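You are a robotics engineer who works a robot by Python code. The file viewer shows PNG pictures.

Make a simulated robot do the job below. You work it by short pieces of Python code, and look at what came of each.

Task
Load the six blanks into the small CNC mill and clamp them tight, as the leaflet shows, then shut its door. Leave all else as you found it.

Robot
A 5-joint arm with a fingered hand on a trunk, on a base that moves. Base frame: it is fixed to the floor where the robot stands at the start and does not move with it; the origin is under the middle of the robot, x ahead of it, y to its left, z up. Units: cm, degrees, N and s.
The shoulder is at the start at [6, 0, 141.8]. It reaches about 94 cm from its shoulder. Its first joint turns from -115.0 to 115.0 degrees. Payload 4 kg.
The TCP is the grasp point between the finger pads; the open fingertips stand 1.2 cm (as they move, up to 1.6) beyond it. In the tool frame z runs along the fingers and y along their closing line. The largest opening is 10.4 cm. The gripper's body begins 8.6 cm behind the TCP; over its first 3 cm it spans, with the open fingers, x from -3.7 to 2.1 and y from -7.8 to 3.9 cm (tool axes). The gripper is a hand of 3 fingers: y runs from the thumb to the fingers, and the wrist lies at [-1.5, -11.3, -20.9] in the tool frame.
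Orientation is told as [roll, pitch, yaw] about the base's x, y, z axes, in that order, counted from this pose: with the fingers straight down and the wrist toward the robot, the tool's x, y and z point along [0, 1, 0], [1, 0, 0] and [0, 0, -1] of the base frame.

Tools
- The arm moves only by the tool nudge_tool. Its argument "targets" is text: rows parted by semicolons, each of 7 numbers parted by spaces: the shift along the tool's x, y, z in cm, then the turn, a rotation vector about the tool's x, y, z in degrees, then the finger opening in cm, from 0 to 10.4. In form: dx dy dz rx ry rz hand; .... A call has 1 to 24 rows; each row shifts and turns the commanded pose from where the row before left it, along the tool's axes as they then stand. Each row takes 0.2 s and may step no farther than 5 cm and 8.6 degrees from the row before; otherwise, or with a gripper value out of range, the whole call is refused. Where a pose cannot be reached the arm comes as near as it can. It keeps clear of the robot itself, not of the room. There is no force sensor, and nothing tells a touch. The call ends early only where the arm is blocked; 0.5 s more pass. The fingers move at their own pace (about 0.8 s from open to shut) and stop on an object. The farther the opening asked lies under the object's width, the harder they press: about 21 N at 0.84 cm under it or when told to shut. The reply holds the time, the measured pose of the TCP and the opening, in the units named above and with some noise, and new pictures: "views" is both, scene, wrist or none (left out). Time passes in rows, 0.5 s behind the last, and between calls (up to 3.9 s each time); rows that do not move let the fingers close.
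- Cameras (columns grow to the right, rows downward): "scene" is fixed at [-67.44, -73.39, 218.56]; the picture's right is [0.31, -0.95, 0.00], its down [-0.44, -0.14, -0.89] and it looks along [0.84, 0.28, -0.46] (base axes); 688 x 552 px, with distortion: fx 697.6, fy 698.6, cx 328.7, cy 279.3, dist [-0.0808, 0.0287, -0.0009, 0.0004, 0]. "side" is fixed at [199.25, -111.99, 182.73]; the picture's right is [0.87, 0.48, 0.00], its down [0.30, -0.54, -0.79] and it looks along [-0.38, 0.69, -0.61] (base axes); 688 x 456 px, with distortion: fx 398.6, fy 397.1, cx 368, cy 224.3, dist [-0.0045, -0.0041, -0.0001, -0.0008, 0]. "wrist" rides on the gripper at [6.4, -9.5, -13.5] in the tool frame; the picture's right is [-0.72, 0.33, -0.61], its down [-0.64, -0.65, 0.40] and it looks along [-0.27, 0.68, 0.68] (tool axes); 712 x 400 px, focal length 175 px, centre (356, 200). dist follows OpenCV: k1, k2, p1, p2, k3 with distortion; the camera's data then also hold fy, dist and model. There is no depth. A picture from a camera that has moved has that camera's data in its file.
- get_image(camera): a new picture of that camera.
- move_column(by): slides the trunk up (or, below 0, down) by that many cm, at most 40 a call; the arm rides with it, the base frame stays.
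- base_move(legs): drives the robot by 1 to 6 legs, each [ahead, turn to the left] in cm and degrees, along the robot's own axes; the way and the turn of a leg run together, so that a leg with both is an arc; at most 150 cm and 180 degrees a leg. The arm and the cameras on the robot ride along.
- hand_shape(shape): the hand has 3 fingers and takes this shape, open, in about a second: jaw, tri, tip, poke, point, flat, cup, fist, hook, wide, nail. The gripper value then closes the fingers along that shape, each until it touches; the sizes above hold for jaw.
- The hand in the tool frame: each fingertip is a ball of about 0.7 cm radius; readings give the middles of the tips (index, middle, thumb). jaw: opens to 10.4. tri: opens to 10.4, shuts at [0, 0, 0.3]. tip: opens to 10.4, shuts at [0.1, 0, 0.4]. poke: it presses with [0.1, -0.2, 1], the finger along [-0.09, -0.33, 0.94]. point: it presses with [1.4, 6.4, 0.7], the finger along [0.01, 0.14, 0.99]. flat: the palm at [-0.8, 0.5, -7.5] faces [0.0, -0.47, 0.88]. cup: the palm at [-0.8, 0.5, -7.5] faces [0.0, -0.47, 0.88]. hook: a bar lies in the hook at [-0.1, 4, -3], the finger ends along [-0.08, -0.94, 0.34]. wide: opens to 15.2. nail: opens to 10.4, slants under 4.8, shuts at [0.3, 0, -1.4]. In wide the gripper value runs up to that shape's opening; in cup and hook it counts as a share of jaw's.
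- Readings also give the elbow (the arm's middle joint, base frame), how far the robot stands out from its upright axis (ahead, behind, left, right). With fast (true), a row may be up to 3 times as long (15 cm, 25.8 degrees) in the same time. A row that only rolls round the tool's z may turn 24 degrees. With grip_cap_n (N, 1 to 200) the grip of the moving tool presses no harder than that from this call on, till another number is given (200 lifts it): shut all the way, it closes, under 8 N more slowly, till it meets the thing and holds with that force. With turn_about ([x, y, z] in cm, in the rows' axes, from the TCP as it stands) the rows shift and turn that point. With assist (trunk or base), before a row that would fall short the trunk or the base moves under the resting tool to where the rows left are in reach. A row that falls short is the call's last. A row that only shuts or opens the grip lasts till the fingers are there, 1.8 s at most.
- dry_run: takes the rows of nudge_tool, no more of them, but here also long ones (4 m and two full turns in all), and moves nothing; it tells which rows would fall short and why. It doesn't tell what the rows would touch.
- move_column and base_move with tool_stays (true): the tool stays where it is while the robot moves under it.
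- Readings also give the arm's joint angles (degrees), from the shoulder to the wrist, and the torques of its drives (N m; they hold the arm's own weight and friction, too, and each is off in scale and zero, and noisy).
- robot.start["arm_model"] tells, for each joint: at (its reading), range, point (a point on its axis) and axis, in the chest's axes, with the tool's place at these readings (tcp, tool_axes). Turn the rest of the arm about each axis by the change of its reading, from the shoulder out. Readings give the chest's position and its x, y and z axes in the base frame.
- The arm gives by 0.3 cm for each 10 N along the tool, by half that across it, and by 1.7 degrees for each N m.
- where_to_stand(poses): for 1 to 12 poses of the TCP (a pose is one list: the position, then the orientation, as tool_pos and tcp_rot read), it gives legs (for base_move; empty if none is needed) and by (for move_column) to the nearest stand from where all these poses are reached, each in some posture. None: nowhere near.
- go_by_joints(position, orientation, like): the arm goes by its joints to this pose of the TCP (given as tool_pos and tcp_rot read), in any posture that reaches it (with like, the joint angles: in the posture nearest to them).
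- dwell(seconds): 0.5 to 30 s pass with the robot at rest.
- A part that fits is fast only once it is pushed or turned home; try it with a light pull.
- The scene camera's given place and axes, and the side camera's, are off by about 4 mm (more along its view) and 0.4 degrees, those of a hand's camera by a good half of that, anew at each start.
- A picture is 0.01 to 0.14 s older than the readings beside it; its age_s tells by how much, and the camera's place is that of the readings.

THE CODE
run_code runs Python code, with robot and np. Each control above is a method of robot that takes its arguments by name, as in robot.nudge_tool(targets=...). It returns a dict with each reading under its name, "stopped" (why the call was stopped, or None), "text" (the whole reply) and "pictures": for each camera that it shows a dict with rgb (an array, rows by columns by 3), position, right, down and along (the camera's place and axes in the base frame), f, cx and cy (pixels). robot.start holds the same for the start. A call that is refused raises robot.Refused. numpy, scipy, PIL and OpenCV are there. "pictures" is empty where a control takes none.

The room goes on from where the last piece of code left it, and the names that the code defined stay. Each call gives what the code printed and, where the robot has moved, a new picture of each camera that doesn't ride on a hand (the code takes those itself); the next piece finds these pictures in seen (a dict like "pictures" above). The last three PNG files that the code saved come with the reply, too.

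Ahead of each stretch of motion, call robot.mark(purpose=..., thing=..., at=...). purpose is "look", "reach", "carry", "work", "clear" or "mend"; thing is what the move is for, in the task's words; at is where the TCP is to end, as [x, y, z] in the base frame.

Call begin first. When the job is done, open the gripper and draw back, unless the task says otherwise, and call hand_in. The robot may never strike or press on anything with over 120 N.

Request:
begin()

```text
The code runs in /workdir/runs/start0.
time: 0.0
tool_pos: [27.82, 18.29, 95.61]
tcp_rot: [3.2, -28.1, 33.8]
width: 10.39
shape: jaw
fingertips: [[0.6, 5.71, 0.2], [-1.07, 5.9, 0.39], [0.02, -5.89, 0.19]]
joint angles: [-36.4, 96.5, 0.0, 133.4, 0.0, -115.2, 3.0]
joint torques: [-0.39, -8.59, 0.32, 5.07, 0.03, -1.08, 0.03]
elbow: [32.67, 20.04, 134.11]
trunk travel left (down, up): [-93.1, 5.9]
robot x, y, heading: [-0.04, 0.26, 0.2]
stands out: [41.2, 28.6, 32.6, 32.6]
chest position: [-0.02, 0.15, 141.78]
chest axes: [[1.0, 0.0, 0.0], [0.0, 1.0, -0.0002], [0.0, 0.0002, 1.0]]
at 0 s; pictures: scene, side
```

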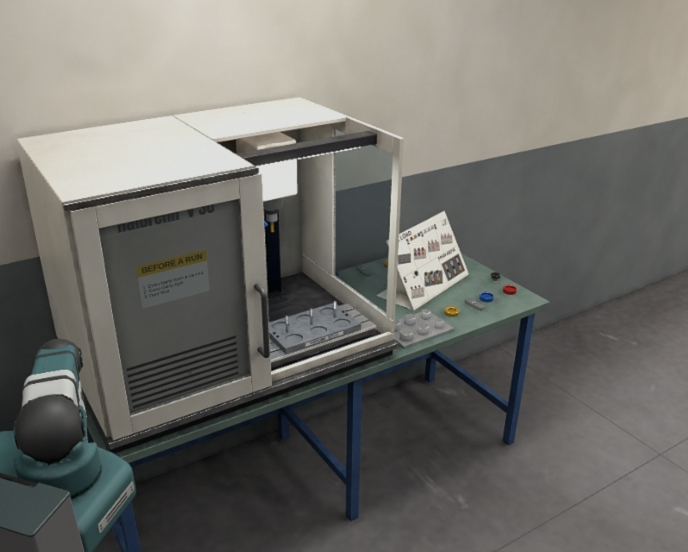

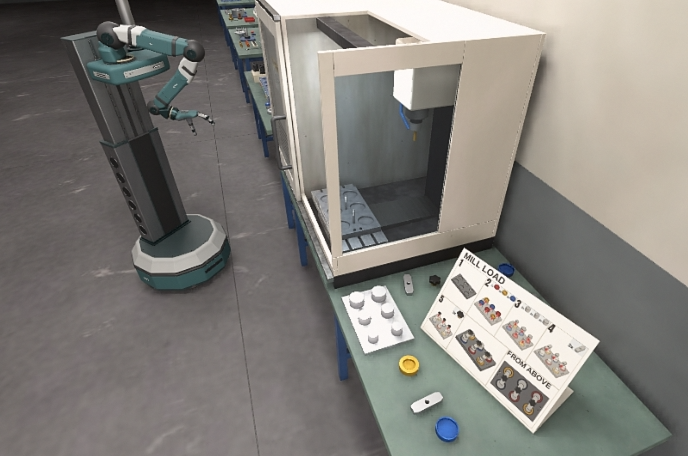

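```python
from PIL import Image
import cv2, json
print(robot.start.keys())
print(robot.start['arm_model'])
for k,v in robot.start['pictures'].items():
    print(k,{a:b for a,b in v.items() if a!='rgb'})
def crop(pic,box,s,name):
    im=Image.fromarray(pic['rgb'] if isinstance(pic,dict) else pic).crop(box)
    im=im.resize((int(im.width*s),int(im.height*s)),Image.LANCZOS); im.save(name)
P=robot.start['pictures']
crop(P['side'],(410,235,610,445),5,'a.png')
crop(P['scene'],(370,195,550,355),6,'b.png')
crop(P['side'],(290,170,530,455),4,'c.png')
```

```text
dict_keys(['stopped', 'text', 'time', 'tool_pos', 'tcp_rot', 'width', 'shape', 'fingertips', 'joint angles', 'joint torques', 'elbow', 'trunk travel left (down, up)', 'robot x, y, heading', 'stands out', 'chest position', 'chest axes', 'pictures', 'arm_model'])
{'at': [-36.41, 96.53, 0.0, 133.39, 0.0, -115.17, 2.98], 'range': [[-112.0, 112.0], [-18.0, 155.0], [0.0, 0.0], [2.0, 147.0], [0.0, 0.0], [-115.0, 115.0], [-172.0, 172.0]], 'point': [[6.0, -0.02, -9.99], [6.0, -0.02, 0.01], [14.14, 5.98, -1.15], [32.79, 19.74, -7.56], [27.74, 16.01, -17.73], [12.89, 5.07, -33.26], [18.0, 8.84, -36.19]], 'axis': [[0.0, 0.0002, -1.0], [-0.5935, 0.8048, 0.0001], [0.0, 0.0, 0.0], [-0.5935, 0.8048, 0.0001], [0.0, 0.0, 0.0], [-0.5935, 0.8048, 0.0001], [0.7308, 0.5391, -0.4187]], 'slides': [False, False, False, False, False, False, False], 'tcp': [27.93, 18.26, -46.24], 'tool_axes': [[-0.5752, 0.8166, 0.0474], [0.7333, 0.4891, 0.4723], [0.3626, 0.3064, -0.8801]]}
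scene {'position': array([-67.44, -73.39, 218.56]), 'right': array([ 0.3128, -0.9498,  0.    ]), 'down': array([-0.4399, -0.1449, -0.8863]), 'along': array([ 0.8418,  0.2772, -0.4632]), 'f': 697.6, 'cx': 328.7, 'cy': 279.3, 'fy': 698.6, 'dist': array([-0.0808,  0.0287, -0.0009,  0.0004,  0.    ]), 'model': 'radial', 'age_s': 0.059}
wrist {'position': array([ 12.32,  14.72, 103.26]), 'right': array([ 0.4299, -0.6153,  0.6608]), 'down': array([ 0.0377, -0.719 , -0.694 ]), 'along': array([ 0.9021,  0.3233, -0.2858]), 'f': 174.9, 'cx': 356.0, 'cy': 200.0, 'age_s': 0.043}
side {'position': array([ 199.25, -111.99,  182.73]), 'right': array([0.8747, 0.4846, 0.    ]), 'down': array([ 0.297 , -0.536 , -0.7903]), 'along': array([-0.383 ,  0.6913, -0.6127]), 'f': 398.6, 'cx': 368.0, 'cy': 224.3, 'fy': 397.1, 'dist': array([-0.0045, -0.0041, -0.0001, -0.0008,  0.    ]), 'model': 'radial', 'age_s': 0.095}
at 0 s; pictures: a.png, b.png, c.png
```

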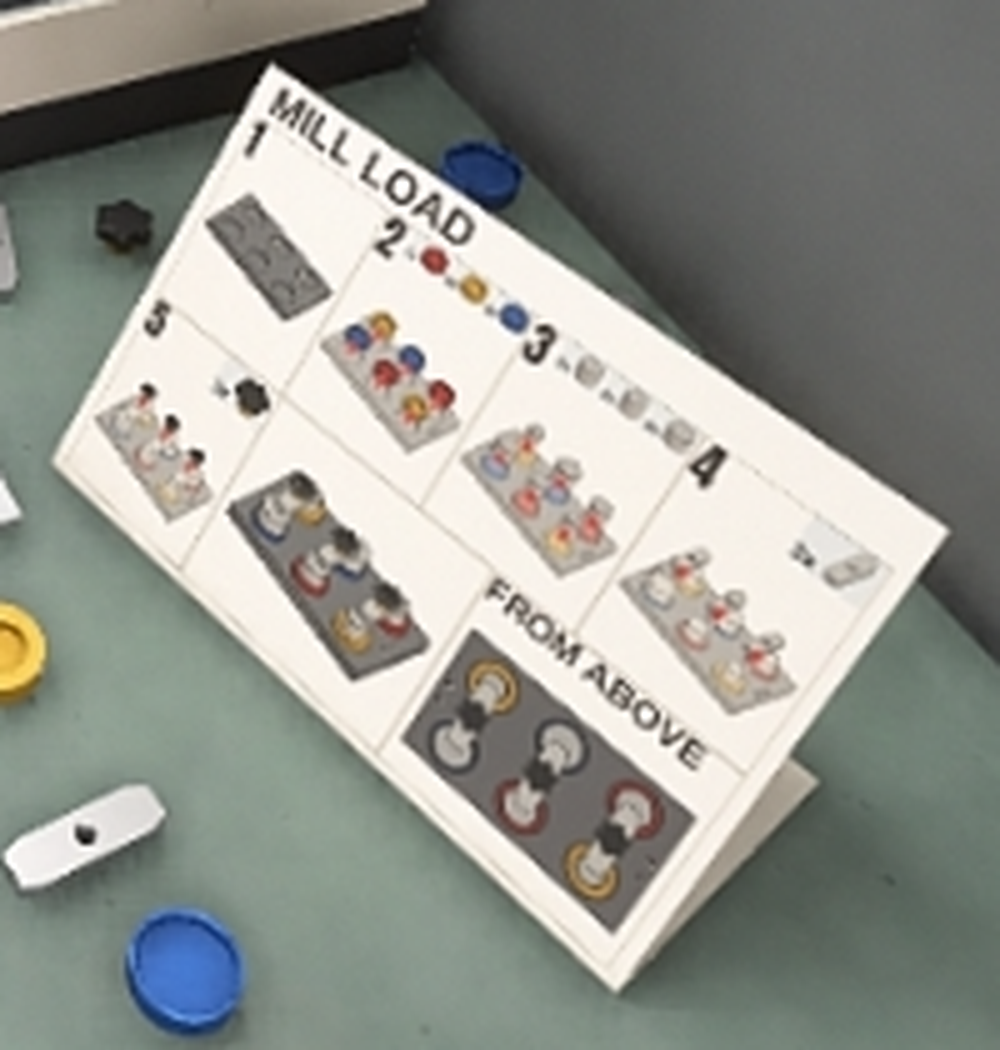

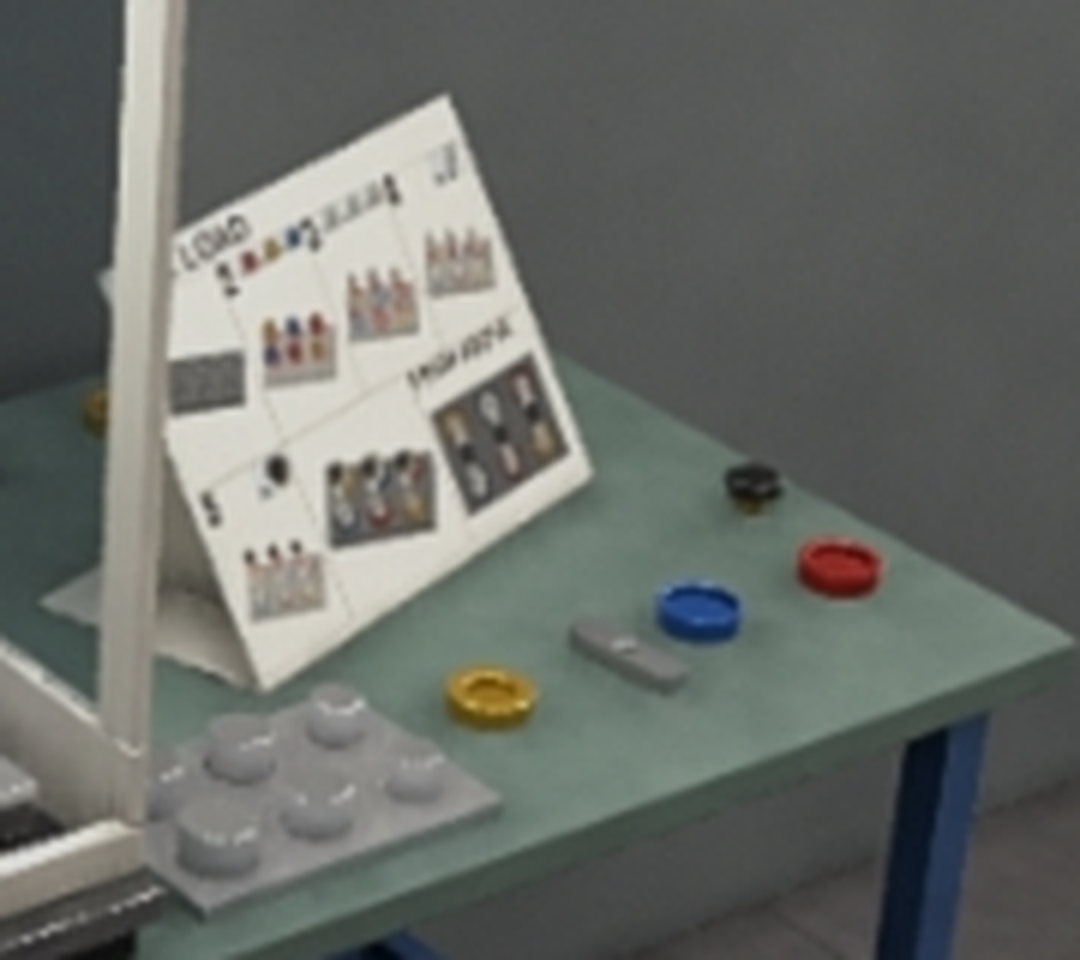

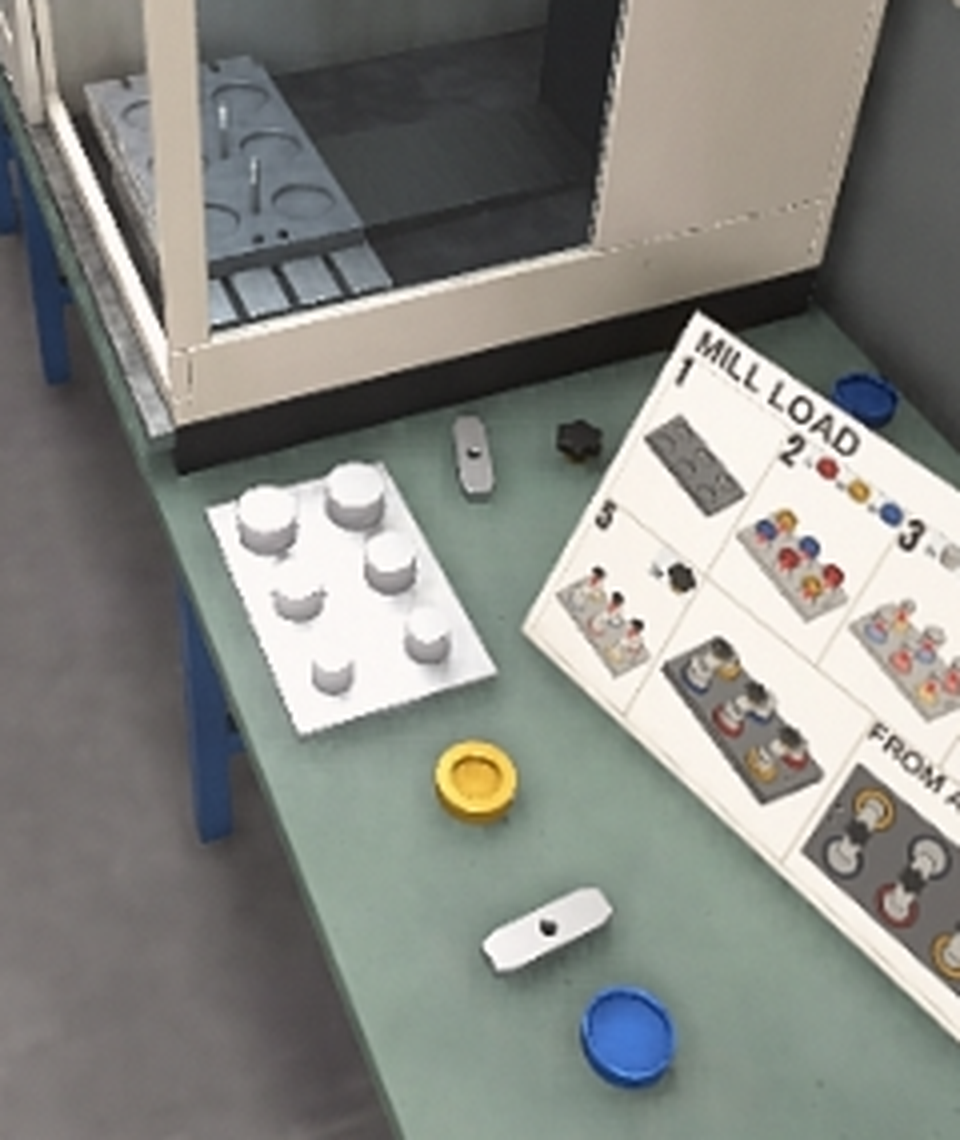

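```python
import time
def getim(cam):
    r=robot.get_image(camera=cam)
    return r['pictures'][cam]
def avg(cam,n=8):
    ps=[getim(cam) for i in range(n)]
    p=dict(ps[-1]); p['rgb']=np.clip(np.mean([q['rgb'].astype(float) for q in ps],0)+.5,0,255).astype(np.uint8)
    return p
r=robot.get_image(camera='side'); print(r['text'])
S0=avg('scene',6); D0=avg('side',6); W0=getim('wrist')
def KD(p):
    K=np.array([[p['f'],0,p['cx']],[0,p.get('fy',p['f']),p['cy']],[0,0,1.]])
    d=np.array(p.get('dist',np.zeros(5)),float)
    R=np.array([p['right'],p['down'],p['along']],float)
    return K,d,R
def ray(p,uv):
    K,d,R=KD(p)
    n=cv2.undistortPoints(np.array([[uv]],float),K,d)[0,0]
    v=R.T@np.array([n[0],n[1],1]); return np.array(p['position'],float),v/np.linalg.norm(v)
def proj(p,X):
    K,d,R=KD(p); X=np.atleast_2d(np.array(X,float))
    c=(X-p['position'])@R.T
    o=cv2.projectPoints(c,np.zeros(3),np.zeros(3),K,d)[0][:,0]
    return o if len(o)>1 else o[0]
def onz(p,uv,z):
    o,v=ray(p,uv); return o+v*(z-o[2])/v[2]
def tri(*obs):
    A=np.zeros((3,3));b=np.zeros(3);rs=[]
    for p,uv in obs:
        o,v=ray(p,uv);M=np.eye(3)-np.outer(v,v);A+=M;b+=M@o;rs.append((o,M))
    X=np.linalg.solve(A,b); return X,[round(float(np.linalg.norm(M@(X-o))),2) for o,M in rs]
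np.set_printoptions(precision=2,suppress=True,linewidth=150)
crop(S0,(230,170,430,400),5,'a.png')
crop(D0,(250,0,560,300),3.5,'b.png')
crop(W0,(0,0,712,400),2,'c.png')
```

```text
taken
at 0 s; pictures: a.png, b.png, c.png
```

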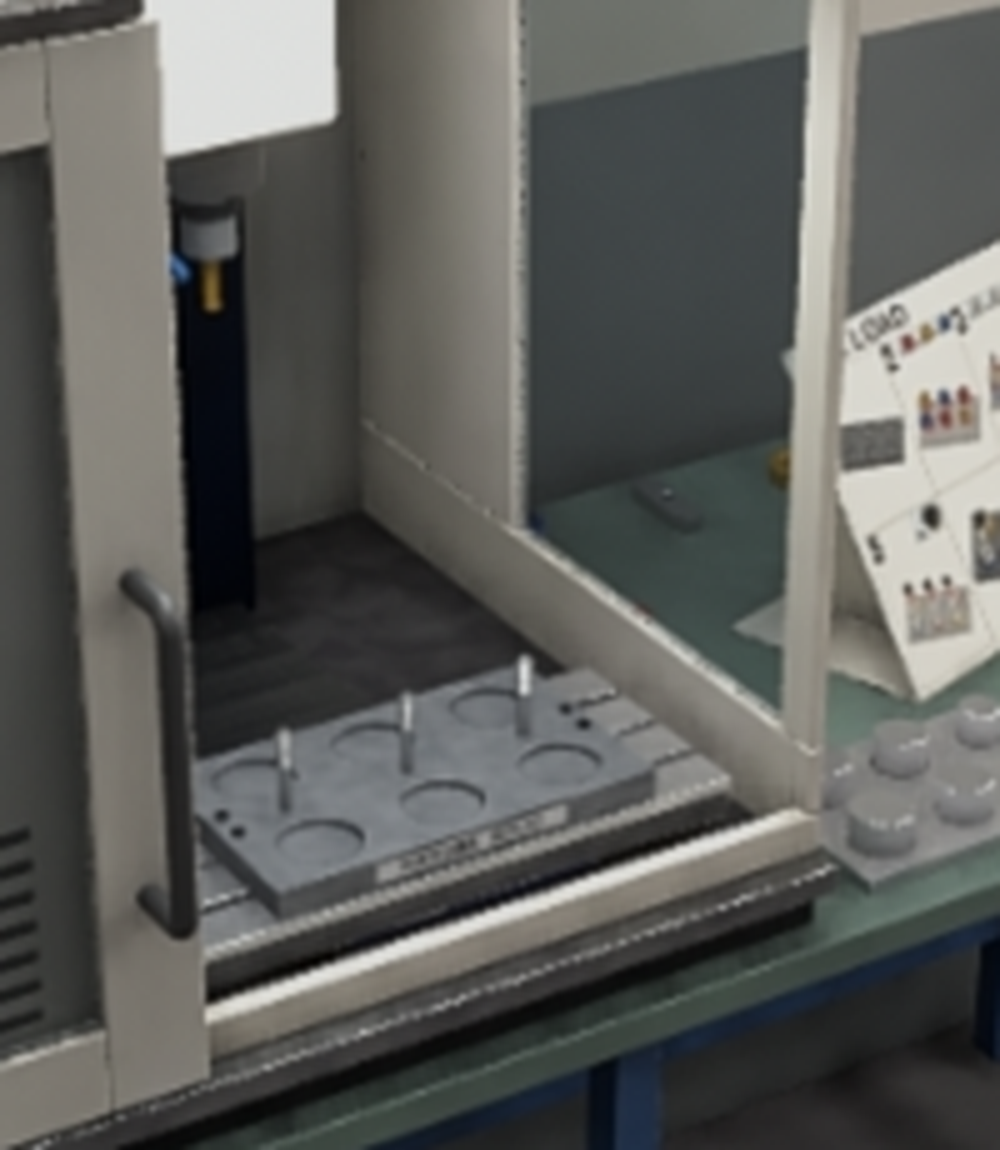

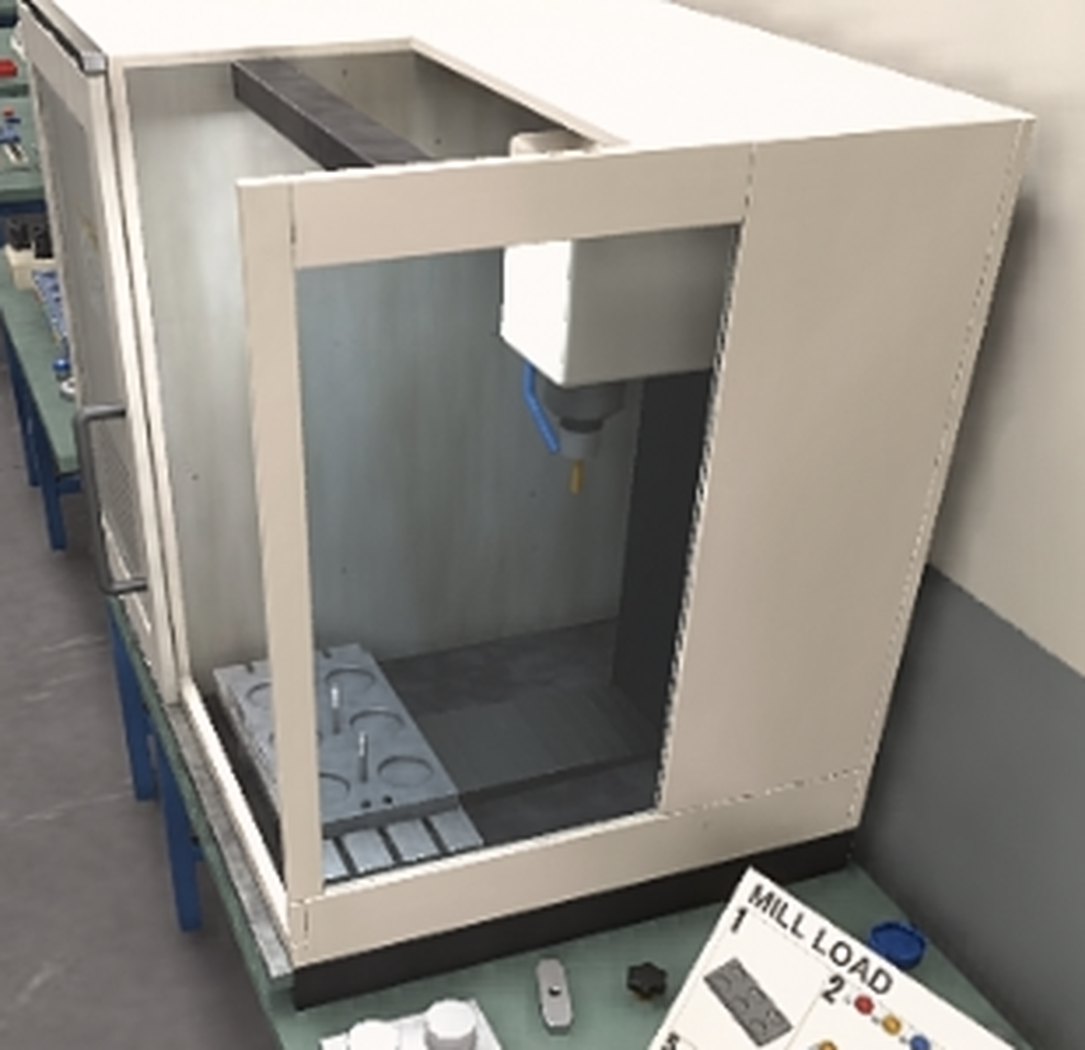

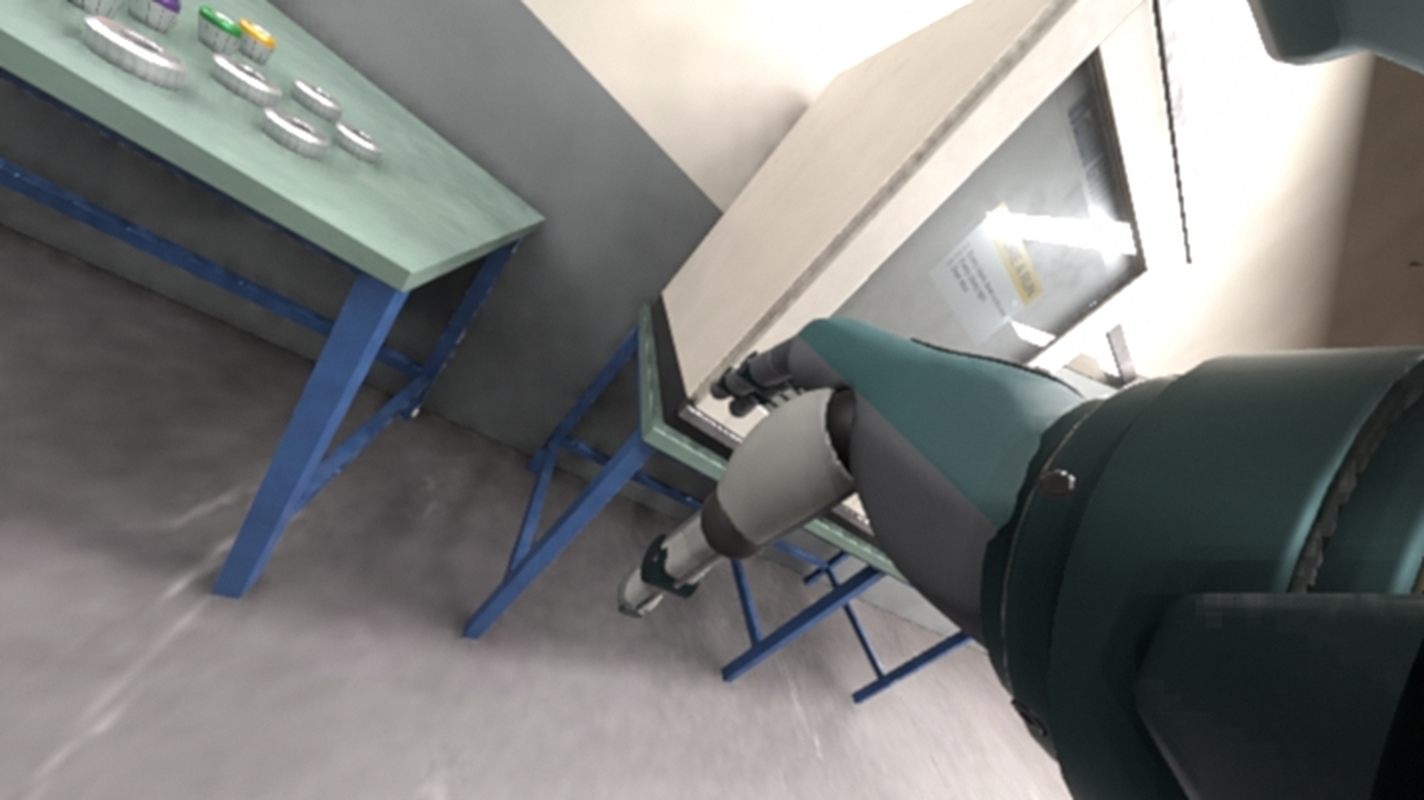

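```python
def s5(x,y): return (230+x/5-.4,170+y/5-.4)
def d35(x,y): return (250+x/3.5-.36,y/3.5-.36)
def sb(x,y): return (370+x/6-.42,195+y/6-.42)
def dc(x,y): return (290+x/4-.375,170+y/4-.375)
pts={
'yellow':(sb(490,688),dc(476,775)),
'blue':(sb(698,600),dc(629,1030)),
'strap':(sb(627,643),dc(549,927)),
'tray near-left':(sb(208,912),dc(206,511)),
'tray near-right':(sb(502,799),dc(302,736)),
'leaflet BL':(sb(262,692),dc(524,630)),
'leaflet TR':(sb(447,93),(410+950/5-.4,235+531/5-.4)),
'leaflet BR':(sb(593,472),(410+617/5-.4,235+993/5-.4)),
'stud3 top':(s5(524,657),d35(364,733)),
'stud2 top':(s5(407,693),d35(336,685)),
'stud3 base':(s5(524,736),d35(362,781)),
'hole a':(s5(567,708),d35(387,800)),
'hole b':(s5(584,723),d35(366,804)),
'tool tip':(s5(213,312),d35(575,492)),
'handle top':(s5(170,615),d35(82,414)),
'handle bot':(s5(182,930),d35(107,589)),
'mill top FR':((403,138),d35(238,181)),
'mill top BR':((301,97),d35(1035,117)),
'mill base FR':(s5(812,918),d35(296,1008)),
}
for k,(a,b) in pts.items(): print(k,*tri((S0,a),(D0,b)))
```

```text
yellow [177.07 -45.56  78.19] [1.27, 1.27]
blue [193.59 -57.61  78.21] [1.51, 1.51]
strap [186.32 -53.61  78.02] [1.42, 1.42]
tray near-left [145.52 -33.23  77.7 ] [0.97, 0.97]
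tray near-right [164.   -48.6   77.75] [1.3, 1.3]
leaflet BL [174.58 -30.52  76.56] [1.15, 1.15]
leaflet TR [220.04 -33.03 102.59] [1.16, 1.16]
leaflet BR [213.79 -47.47  76.63] [1.49, 1.49]
stud3 top [136.54  -8.88  97.36] [0.87, 0.87]
stud2 top [129.2   -2.67  97.4 ] [0.78, 0.78]
stud3 base [136.29  -9.06  91.03] [0.94, 0.94]
hole a [140.52 -10.96  91.33] [0.95, 0.95]
hole b [138.93 -12.7   91.33] [0.9, 0.9]
tool tip [147.11  18.64 115.8 ] [0.59, 0.59]
handle top [ 95.34  -0.14 120.95] [0.49, 0.49]
handle bot [95.27 -0.11 98.88] [0.74, 0.74]
mill top FR [139.84 -29.42 157.39] [0.3, 0.3]
mill top BR [183.9   20.52 156.83] [0.32, 0.32]
mill base FR [140.56 -29.92  77.14] [1.09, 1.09]
at 0 s; pictures: none, as the robot has not moved
```

```python
for i in range(5):
    r=robot.get_image(camera='wrist'); p=r['pictures']['wrist']; print(list(r.keys()),p['position'],np.array2string(p['along'],precision=4))
TH=np.radians(48.6); O=np.array([140.2,-29.6,0])
def setB():
    global EU,EV,RB
    EV=np.array([np.cos(TH),np.sin(TH),0]); EU=np.array([np.sin(TH),-np.cos(TH),0]); RB=np.array([EU,EV,[0,0,1.]]).T
setB()
def B(X): return (np.array(X,float)-O)@RB
def Wd(b): return np.array(b,float)@RB.T+O
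def topview(p,z,u0,u1,v0,v1,s,grid=10,name=None):
    us=np.arange(u0,u1,1/s); vs=np.arange(v1,v0,-1/s)
    U,V=np.meshgrid(us,vs); X=Wd(np.stack([U.ravel(),V.ravel(),np.full(U.size,z)],1))
    K,d,R=KD(p); c=(X-p['position'])@R.T
    x=c[:,0]/c[:,2]; y=c[:,1]/c[:,2]; r2=x*x+y*y; k=1+d[0]*r2+d[1]*r2*r2+d[4]*r2**3
    xd=x*k+2*d[2]*x*y+d[3]*(r2+2*x*x); yd=y*k+d[2]*(r2+2*y*y)+2*d[3]*x*y
    px=K[0,0]*xd+K[0,2]; py=K[1,1]*yd+K[1,2]; px[c[:,2]<=0]=-10
    im=cv2.remap(p['rgb'],px.reshape(U.shape).astype(np.float32),py.reshape(U.shape).astype(np.float32),cv2.INTER_CUBIC)
    if grid:
        ov=im.copy()
        for u in np.arange(np.ceil(u0/grid)*grid,u1,grid):
            cv2.line(ov,(int(round((u-u0)*s)),0),(int(round((u-u0)*s)),im.shape[0]),(255,0,255),1)
        for v in np.arange(np.ceil(v0/grid)*grid,v1,grid):
            cv2.line(ov,(0,int(round((v1-v)*s))),(im.shape[1],int(round((v1-v)*s))),(255,0,255),1)
        im=cv2.addWeighted(ov,.3,im,.7,0)
        for u in np.arange(np.ceil(u0/grid)*grid,u1,grid): cv2.putText(im,'%g'%u,(int((u-u0)*s)+2,12),0,.4,(255,255,0),1)
        for v in np.arange(np.ceil(v0/grid)*grid,v1,grid): cv2.putText(im,'%g'%v,(2,int((v1-v)*s)-2),0,.4,(255,255,0),1)
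    if name: Image.fromarray(im).save(name)
    return im
topview(S0,77.5,-70,100,-15,80,7,name='a.png'); topview(D0,77.5,-70,100,-15,80,7,name='b.png')
for k,(a,b) in pts.items(): print(k,B(tri((S0,a),(D0,b))[0]))
print('robot',B([0,0,0]))
crop(S0,(0,80,420,552),2.6,'c.png')
```

```text
['stopped', 'text', 'taken', 'pictures'] [ 12.32  14.72 103.26] [ 0.9021  0.3233 -0.2858]
['stopped', 'text', 'taken', 'pictures'] [ 12.32  14.72 103.26] [ 0.9021  0.3233 -0.2858]
['stopped', 'text', 'taken', 'pictures'] [ 12.32  14.72 103.26] [ 0.9021  0.3233 -0.2858]
['stopped', 'text', 'taken', 'pictures'] [ 12.32  14.72 103.26] [ 0.9021  0.3233 -0.2858]
['stopped', 'text', 'taken', 'pictures'] [ 12.32  14.72 103.26] [ 0.9021  0.3233 -0.2858]
yellow [38.22 12.41 78.19]
blue [58.57 14.3  78.21]
strap [50.48 12.49 78.02]
tray near-left [ 6.39  0.79 77.7 ]
tray near-right [30.42  1.49 77.75]
leaflet BL [26.39 22.05 76.56]
leaflet TR [ 62.16  50.23 102.59]
leaflet BR [67.02 35.26 76.63]
stud3 top [-16.44  13.12  97.36]
stud2 top [-26.06  12.93  97.4 ]
stud3 base [-16.52  12.82  91.03]
hole a [-12.09  14.19  91.33]
hole b [-12.12  11.84  91.33]
tool tip [-26.72  40.76 115.8 ]
handle top [-53.13  -7.57 120.95]
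handle bot [-53.21  -7.6   98.88]
mill top FR [ -0.38  -0.1  157.39]
mill top BR [ -0.36  66.49 156.83]
mill base FR [ 0.49 -0.   77.14]
robot [-124.74  -70.51    0.  ]
at 0 s; pictures: a.png, b.png, c.png
```

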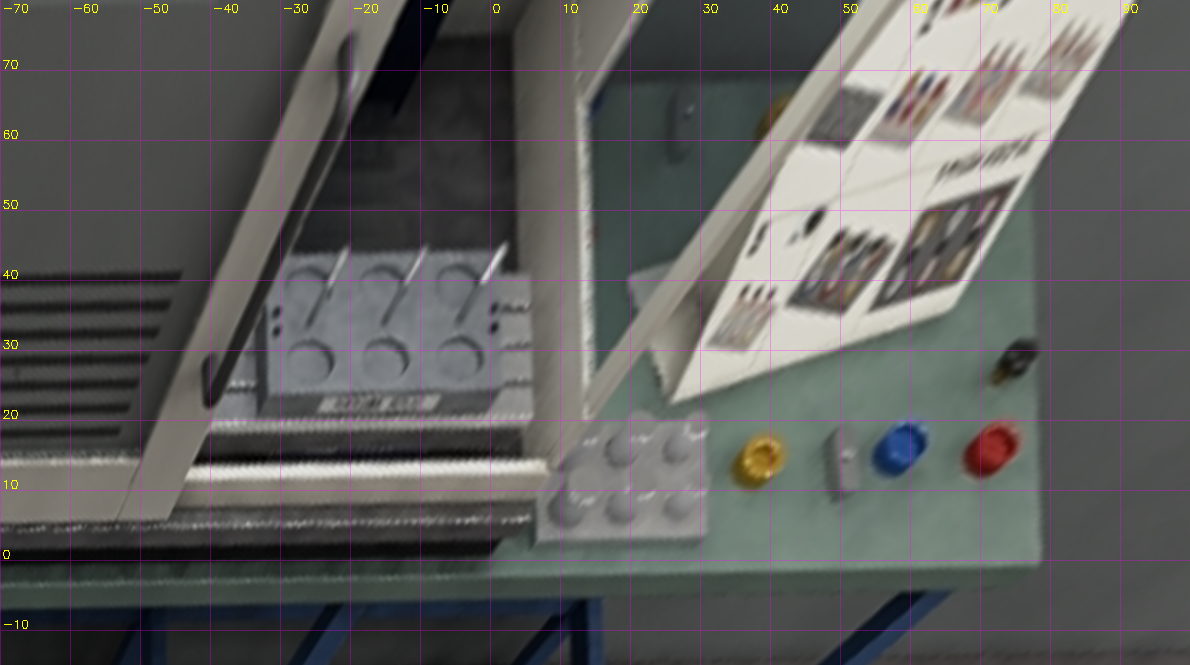

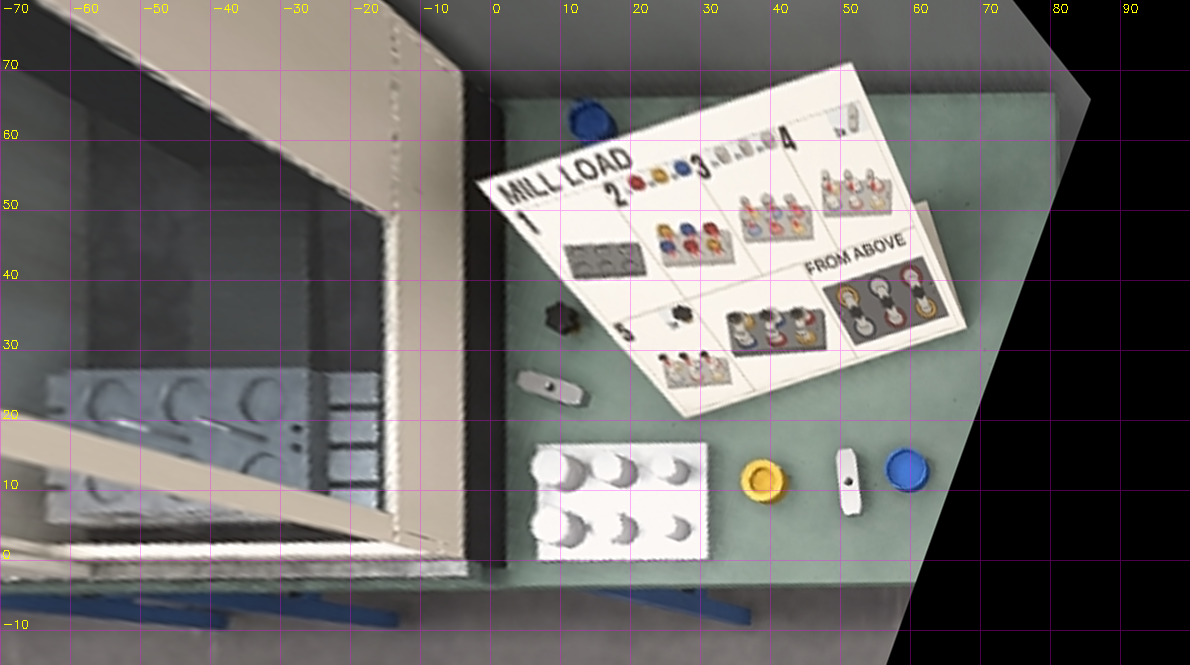

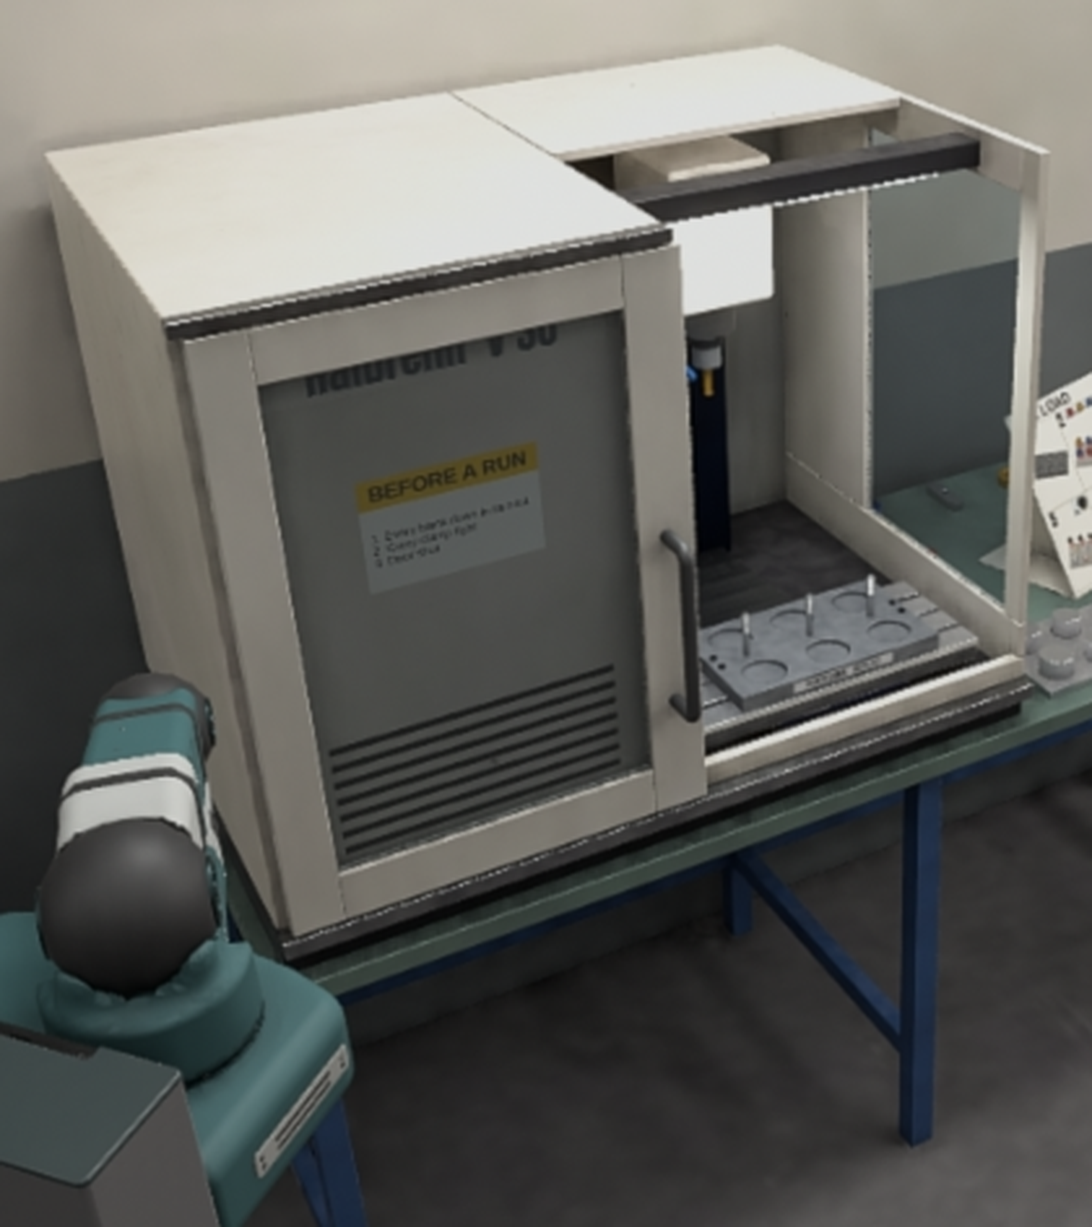

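```python
D0=avg('side',16)
src=np.float32([[273,63],[950,531],[617,993],[52,462]])/5+np.float32([410-.4,235-.4])
Wl,Hl=1400,990
H=cv2.getPerspectiveTransform(src,np.float32([[0,0],[Wl,0],[Wl,Hl],[0,Hl]]))
im=cv2.warpPerspective(D0['rgb'],H,(Wl,Hl),flags=cv2.INTER_LANCZOS4)
Image.fromarray(im).save('a.png')
crop(D0,(40,0,260,300),4,'b.png')
S0=avg('scene',12)
im=S0['rgb'].astype(float); im=(255*(im/255)**.6).astype(np.uint8)
crop(im,(325,245,425,335),10,'c.png')
```

```text
at 0 s; pictures: a.png, b.png, c.png
```

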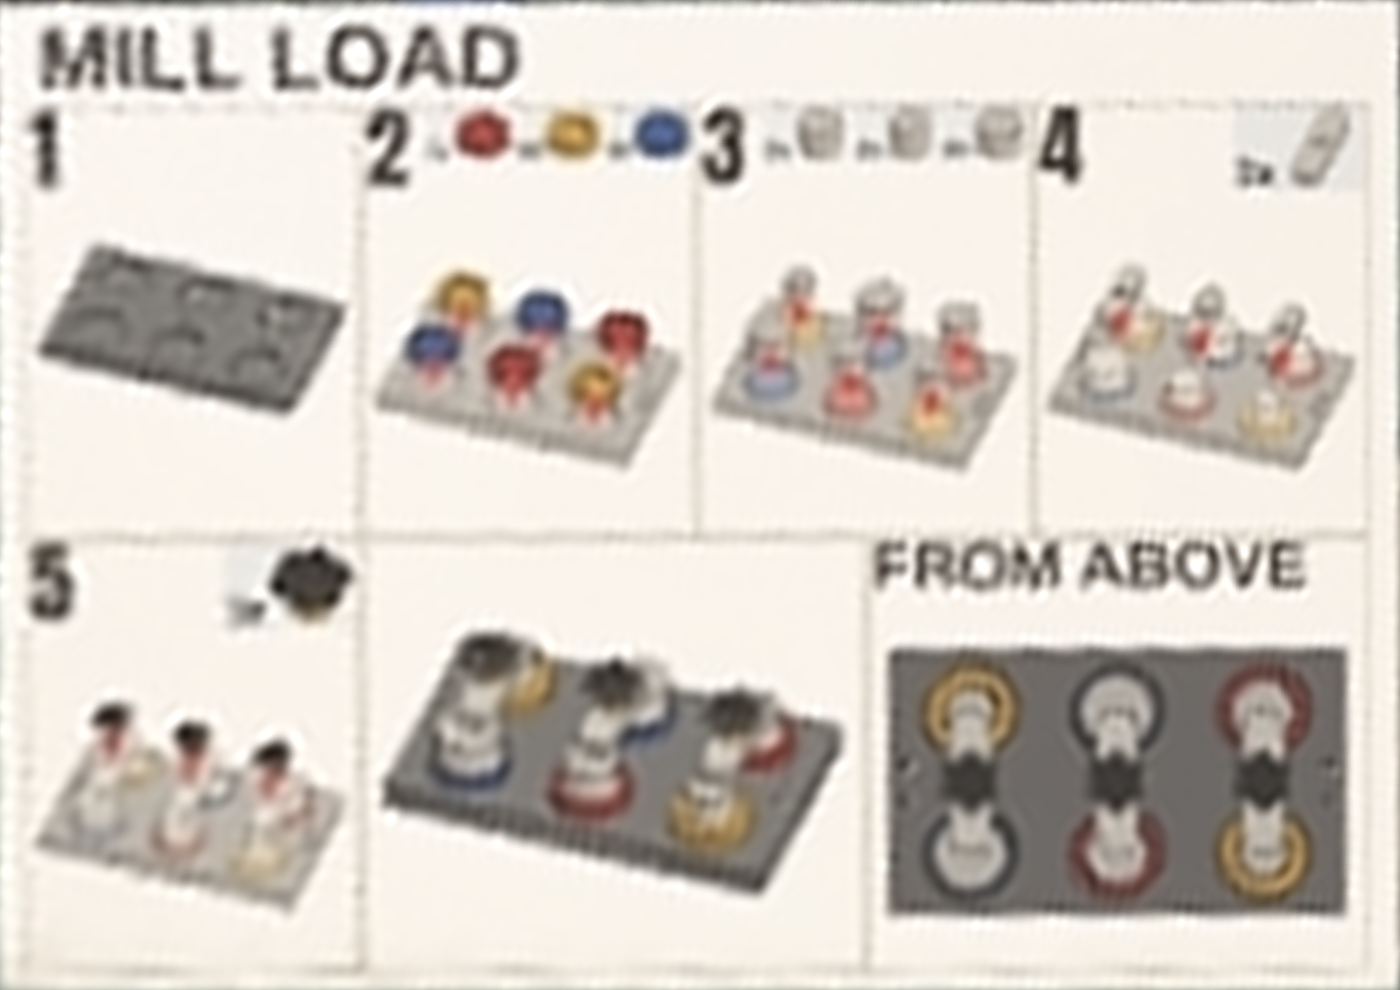

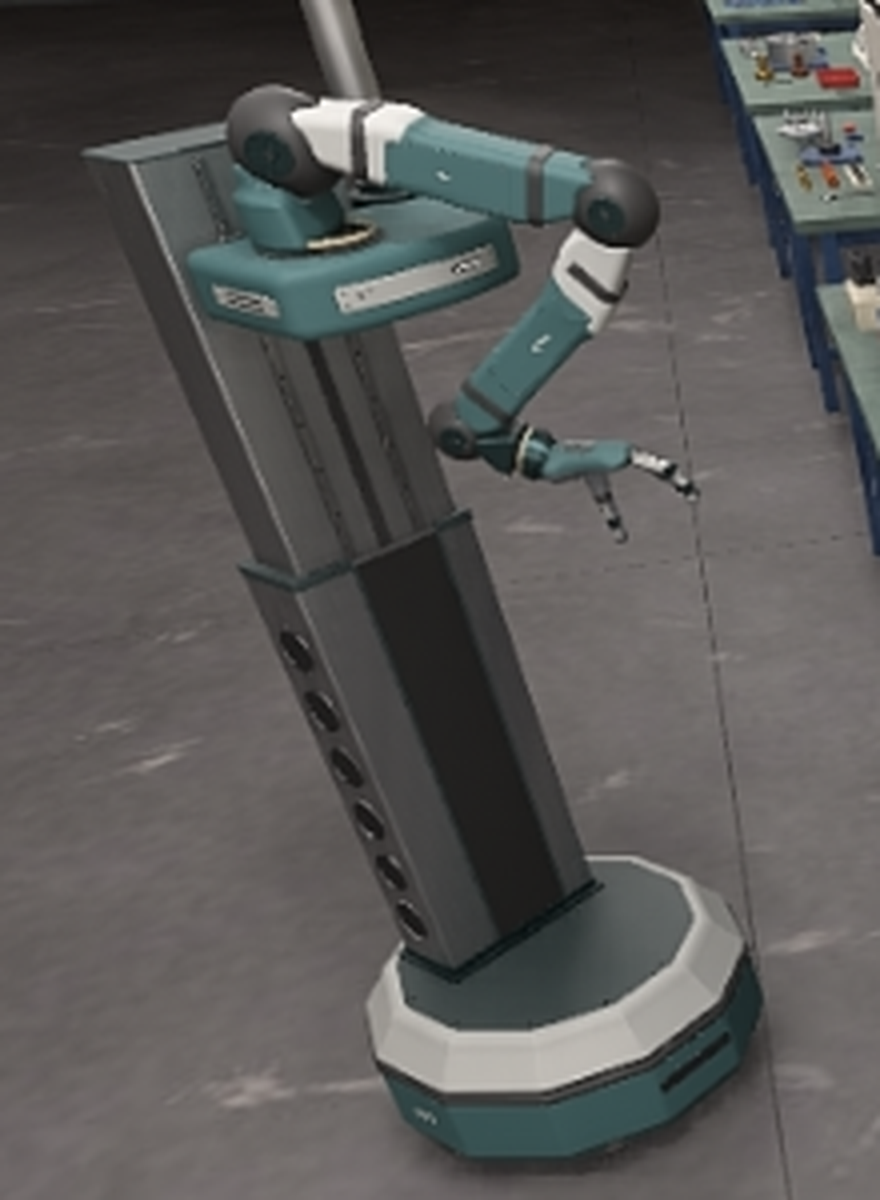

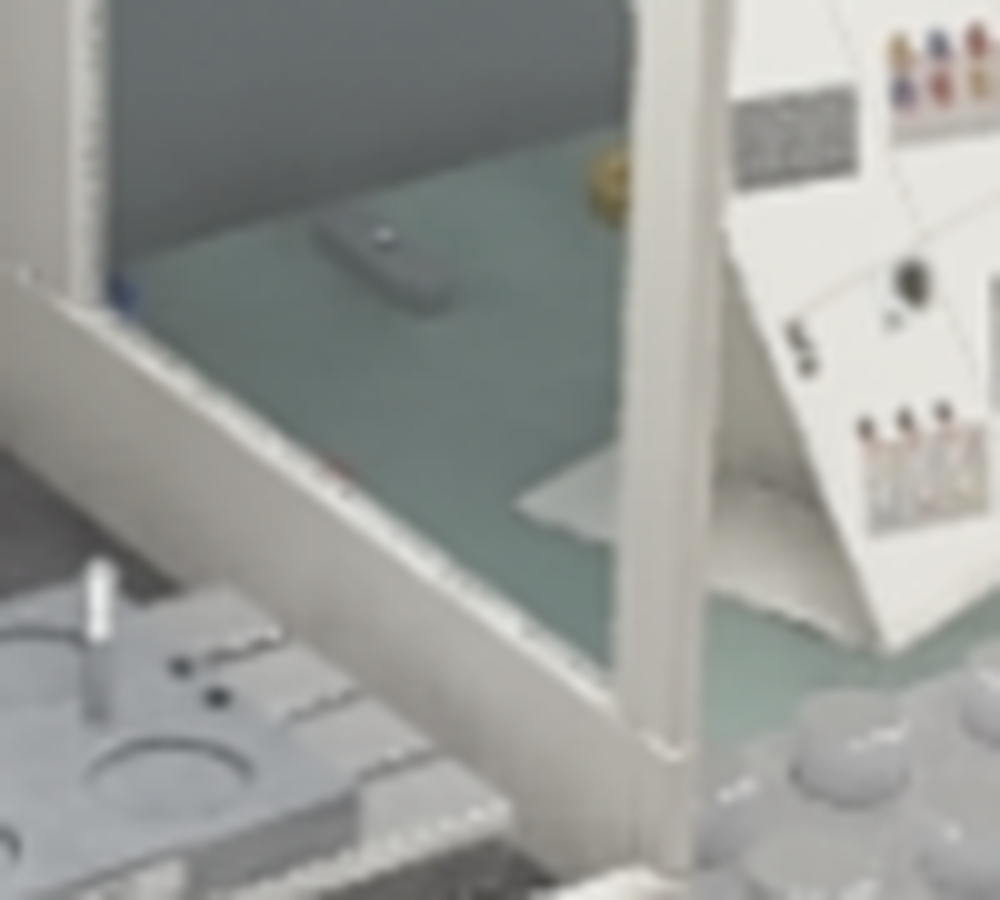

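```python
im=S0['rgb'].astype(float); im=(255*(im/255)**.7).astype(np.uint8)
crop(im,(260,290,560,530),4,'a.png')
for k,uv in {'leg1':(352,518),'leg2':(509,443),'leg1b':(284,439),'leg2b':(430,381)}.items(): print(k,B(onz(S0,uv,0)))
print('side leg',B(onz(D0,(343,379),0)),B(onz(D0,(303,266),0)),B(onz(D0,(292,228),0)))
def sc(x,y): return (x/2.6-.3,80+y/2.6-.3)
print('beam',B(onz(S0,sc(979,140),155)),B(onz(S0,sc(958,133),155)),B(onz(D0,d35(232,63),155)),B(onz(D0,d35(295,60),155)))
print('roof',*[B(onz(D0,d35(*q),157)) for q in [(108,55),(412,39),(628,147)]])
print('roof',*[B(onz(S0,sc(*q),157)) for q in [(550,152),(900,97),(665,222),(47,152),(163,318)]])
def onv(p,uv,v):
    o,d=ray(p,uv);o=B(o);d=d@RB; return o+d*(v-o[1])/d[1]
def onu(p,uv,u):
    o,d=ray(p,uv);o=B(o);d=d@RB; return o+d*(u-o[0])/d[0]
print('sill',onv(S0,s5(800,812),1.5),onv(S0,s5(210,1025),1.5),onv(S0,s5(812,822),0),onv(S0,s5(210,1075),-2))
print('door edge',onv(S0,sc(680,247),-2),onv(S0,sc(706,795),-2),onv(S0,sc(185,342),-2))
print('post',onv(S0,s5(805,300),0),onv(S0,s5(850,300),0),onu(D0,d35(262,560),0),onu(D0,d35(308,560),0))
print('head',onu(D0,d35(565,385),-19),onu(D0,d35(503,335),-34))
print('beam bottom',onu(S0,sc(979,168),-1.5),onu(S0,sc(979,140),-1.5))
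def db(x,y): return (40+x/4-.375,y/4-.375)
for k,q in {'base':(590,1160),'base2':(765,1000),'base3':(365,1060)}.items(): print(k,onz(D0,db(*q),3))
for k,q in {'chest fr':(305,338),'chest fl':(520,270),'chest br':(190,300)}.items(): print(k,onz(D0,db(*q),122),onz(D0,db(*q),124))
print('col',onz(D0,db(455,980),27),onz(D0,db(602,887),27),onz(D0,db(400,950),27))
r=robot.where_to_stand(poses=[[*Wd([14,62,79]),0,0,55]]); print(r)
```

```text
leg1 [-14.17   3.07   0.  ]
leg2 [73.84  4.57  0.  ]
leg1b [-15.77  61.02   0.  ]
leg2b [72.19 63.09  0.  ]
side leg [-8.46  2.27  0.  ] [-95.21   0.92   0.  ] [-137.88    1.95    0.  ]
beam [  0.49  16.08 155.  ] [ -0.03  20.13 155.  ] [-51.56  11.68 155.  ] [-50.91  17.97 155.  ]
roof [-48.34  -0.89 157.  ] [-46.39  28.77 157.  ] [ -0.43  29.47 157.  ]
roof [-50.81  32.26 157.  ] [ -1.05  32.69 157.  ] [-50.18   0.89 157.  ] [-103.91   65.64  157.  ] [-102.99   -0.24  157.  ]
sill [-0.99  1.5  86.72] [-47.91   1.5   85.06] [-1.    0.   86.69] [-49.69  -2.    83.89]
door edge [-49.87  -2.   155.  ] [-49.84  -2.    83.6 ] [-101.65   -2.    154.9 ]
post [ -3.66   0.   127.56] [ -0.01   0.   126.76] [ -0.    -0.63 128.09] [  0.     3.21 127.39]
head [-19.    34.68 130.99] [-34.    34.42 130.83]
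beam bottom [ -1.5   12.98 152.45] [ -1.5   13.17 156.  ]
base [ 22.35 -19.29   3.  ]
base2 [19.04 20.94  3.  ]
base3 [-27.28 -21.68   3.  ]
chest fr [  9.21  -7.36 122.  ] [ 15.47 -10.81 124.  ]
chest fl [  9.31  22.36 122.  ] [ 15.56  17.93 124.  ]
chest br [-16.17  -5.26 122.  ] [ -9.07  -8.78 124.  ]
col [ -0.76 -15.96  27.  ] [ 0.25 10.92 27.  ] [-14.19 -15.34  27.  ]
{'stopped': None, 'text': 'legs: None\nby: None', 'legs': None, 'by': None, 'pictures': {}}
at 0 s; pictures: scene, side, a.png
```

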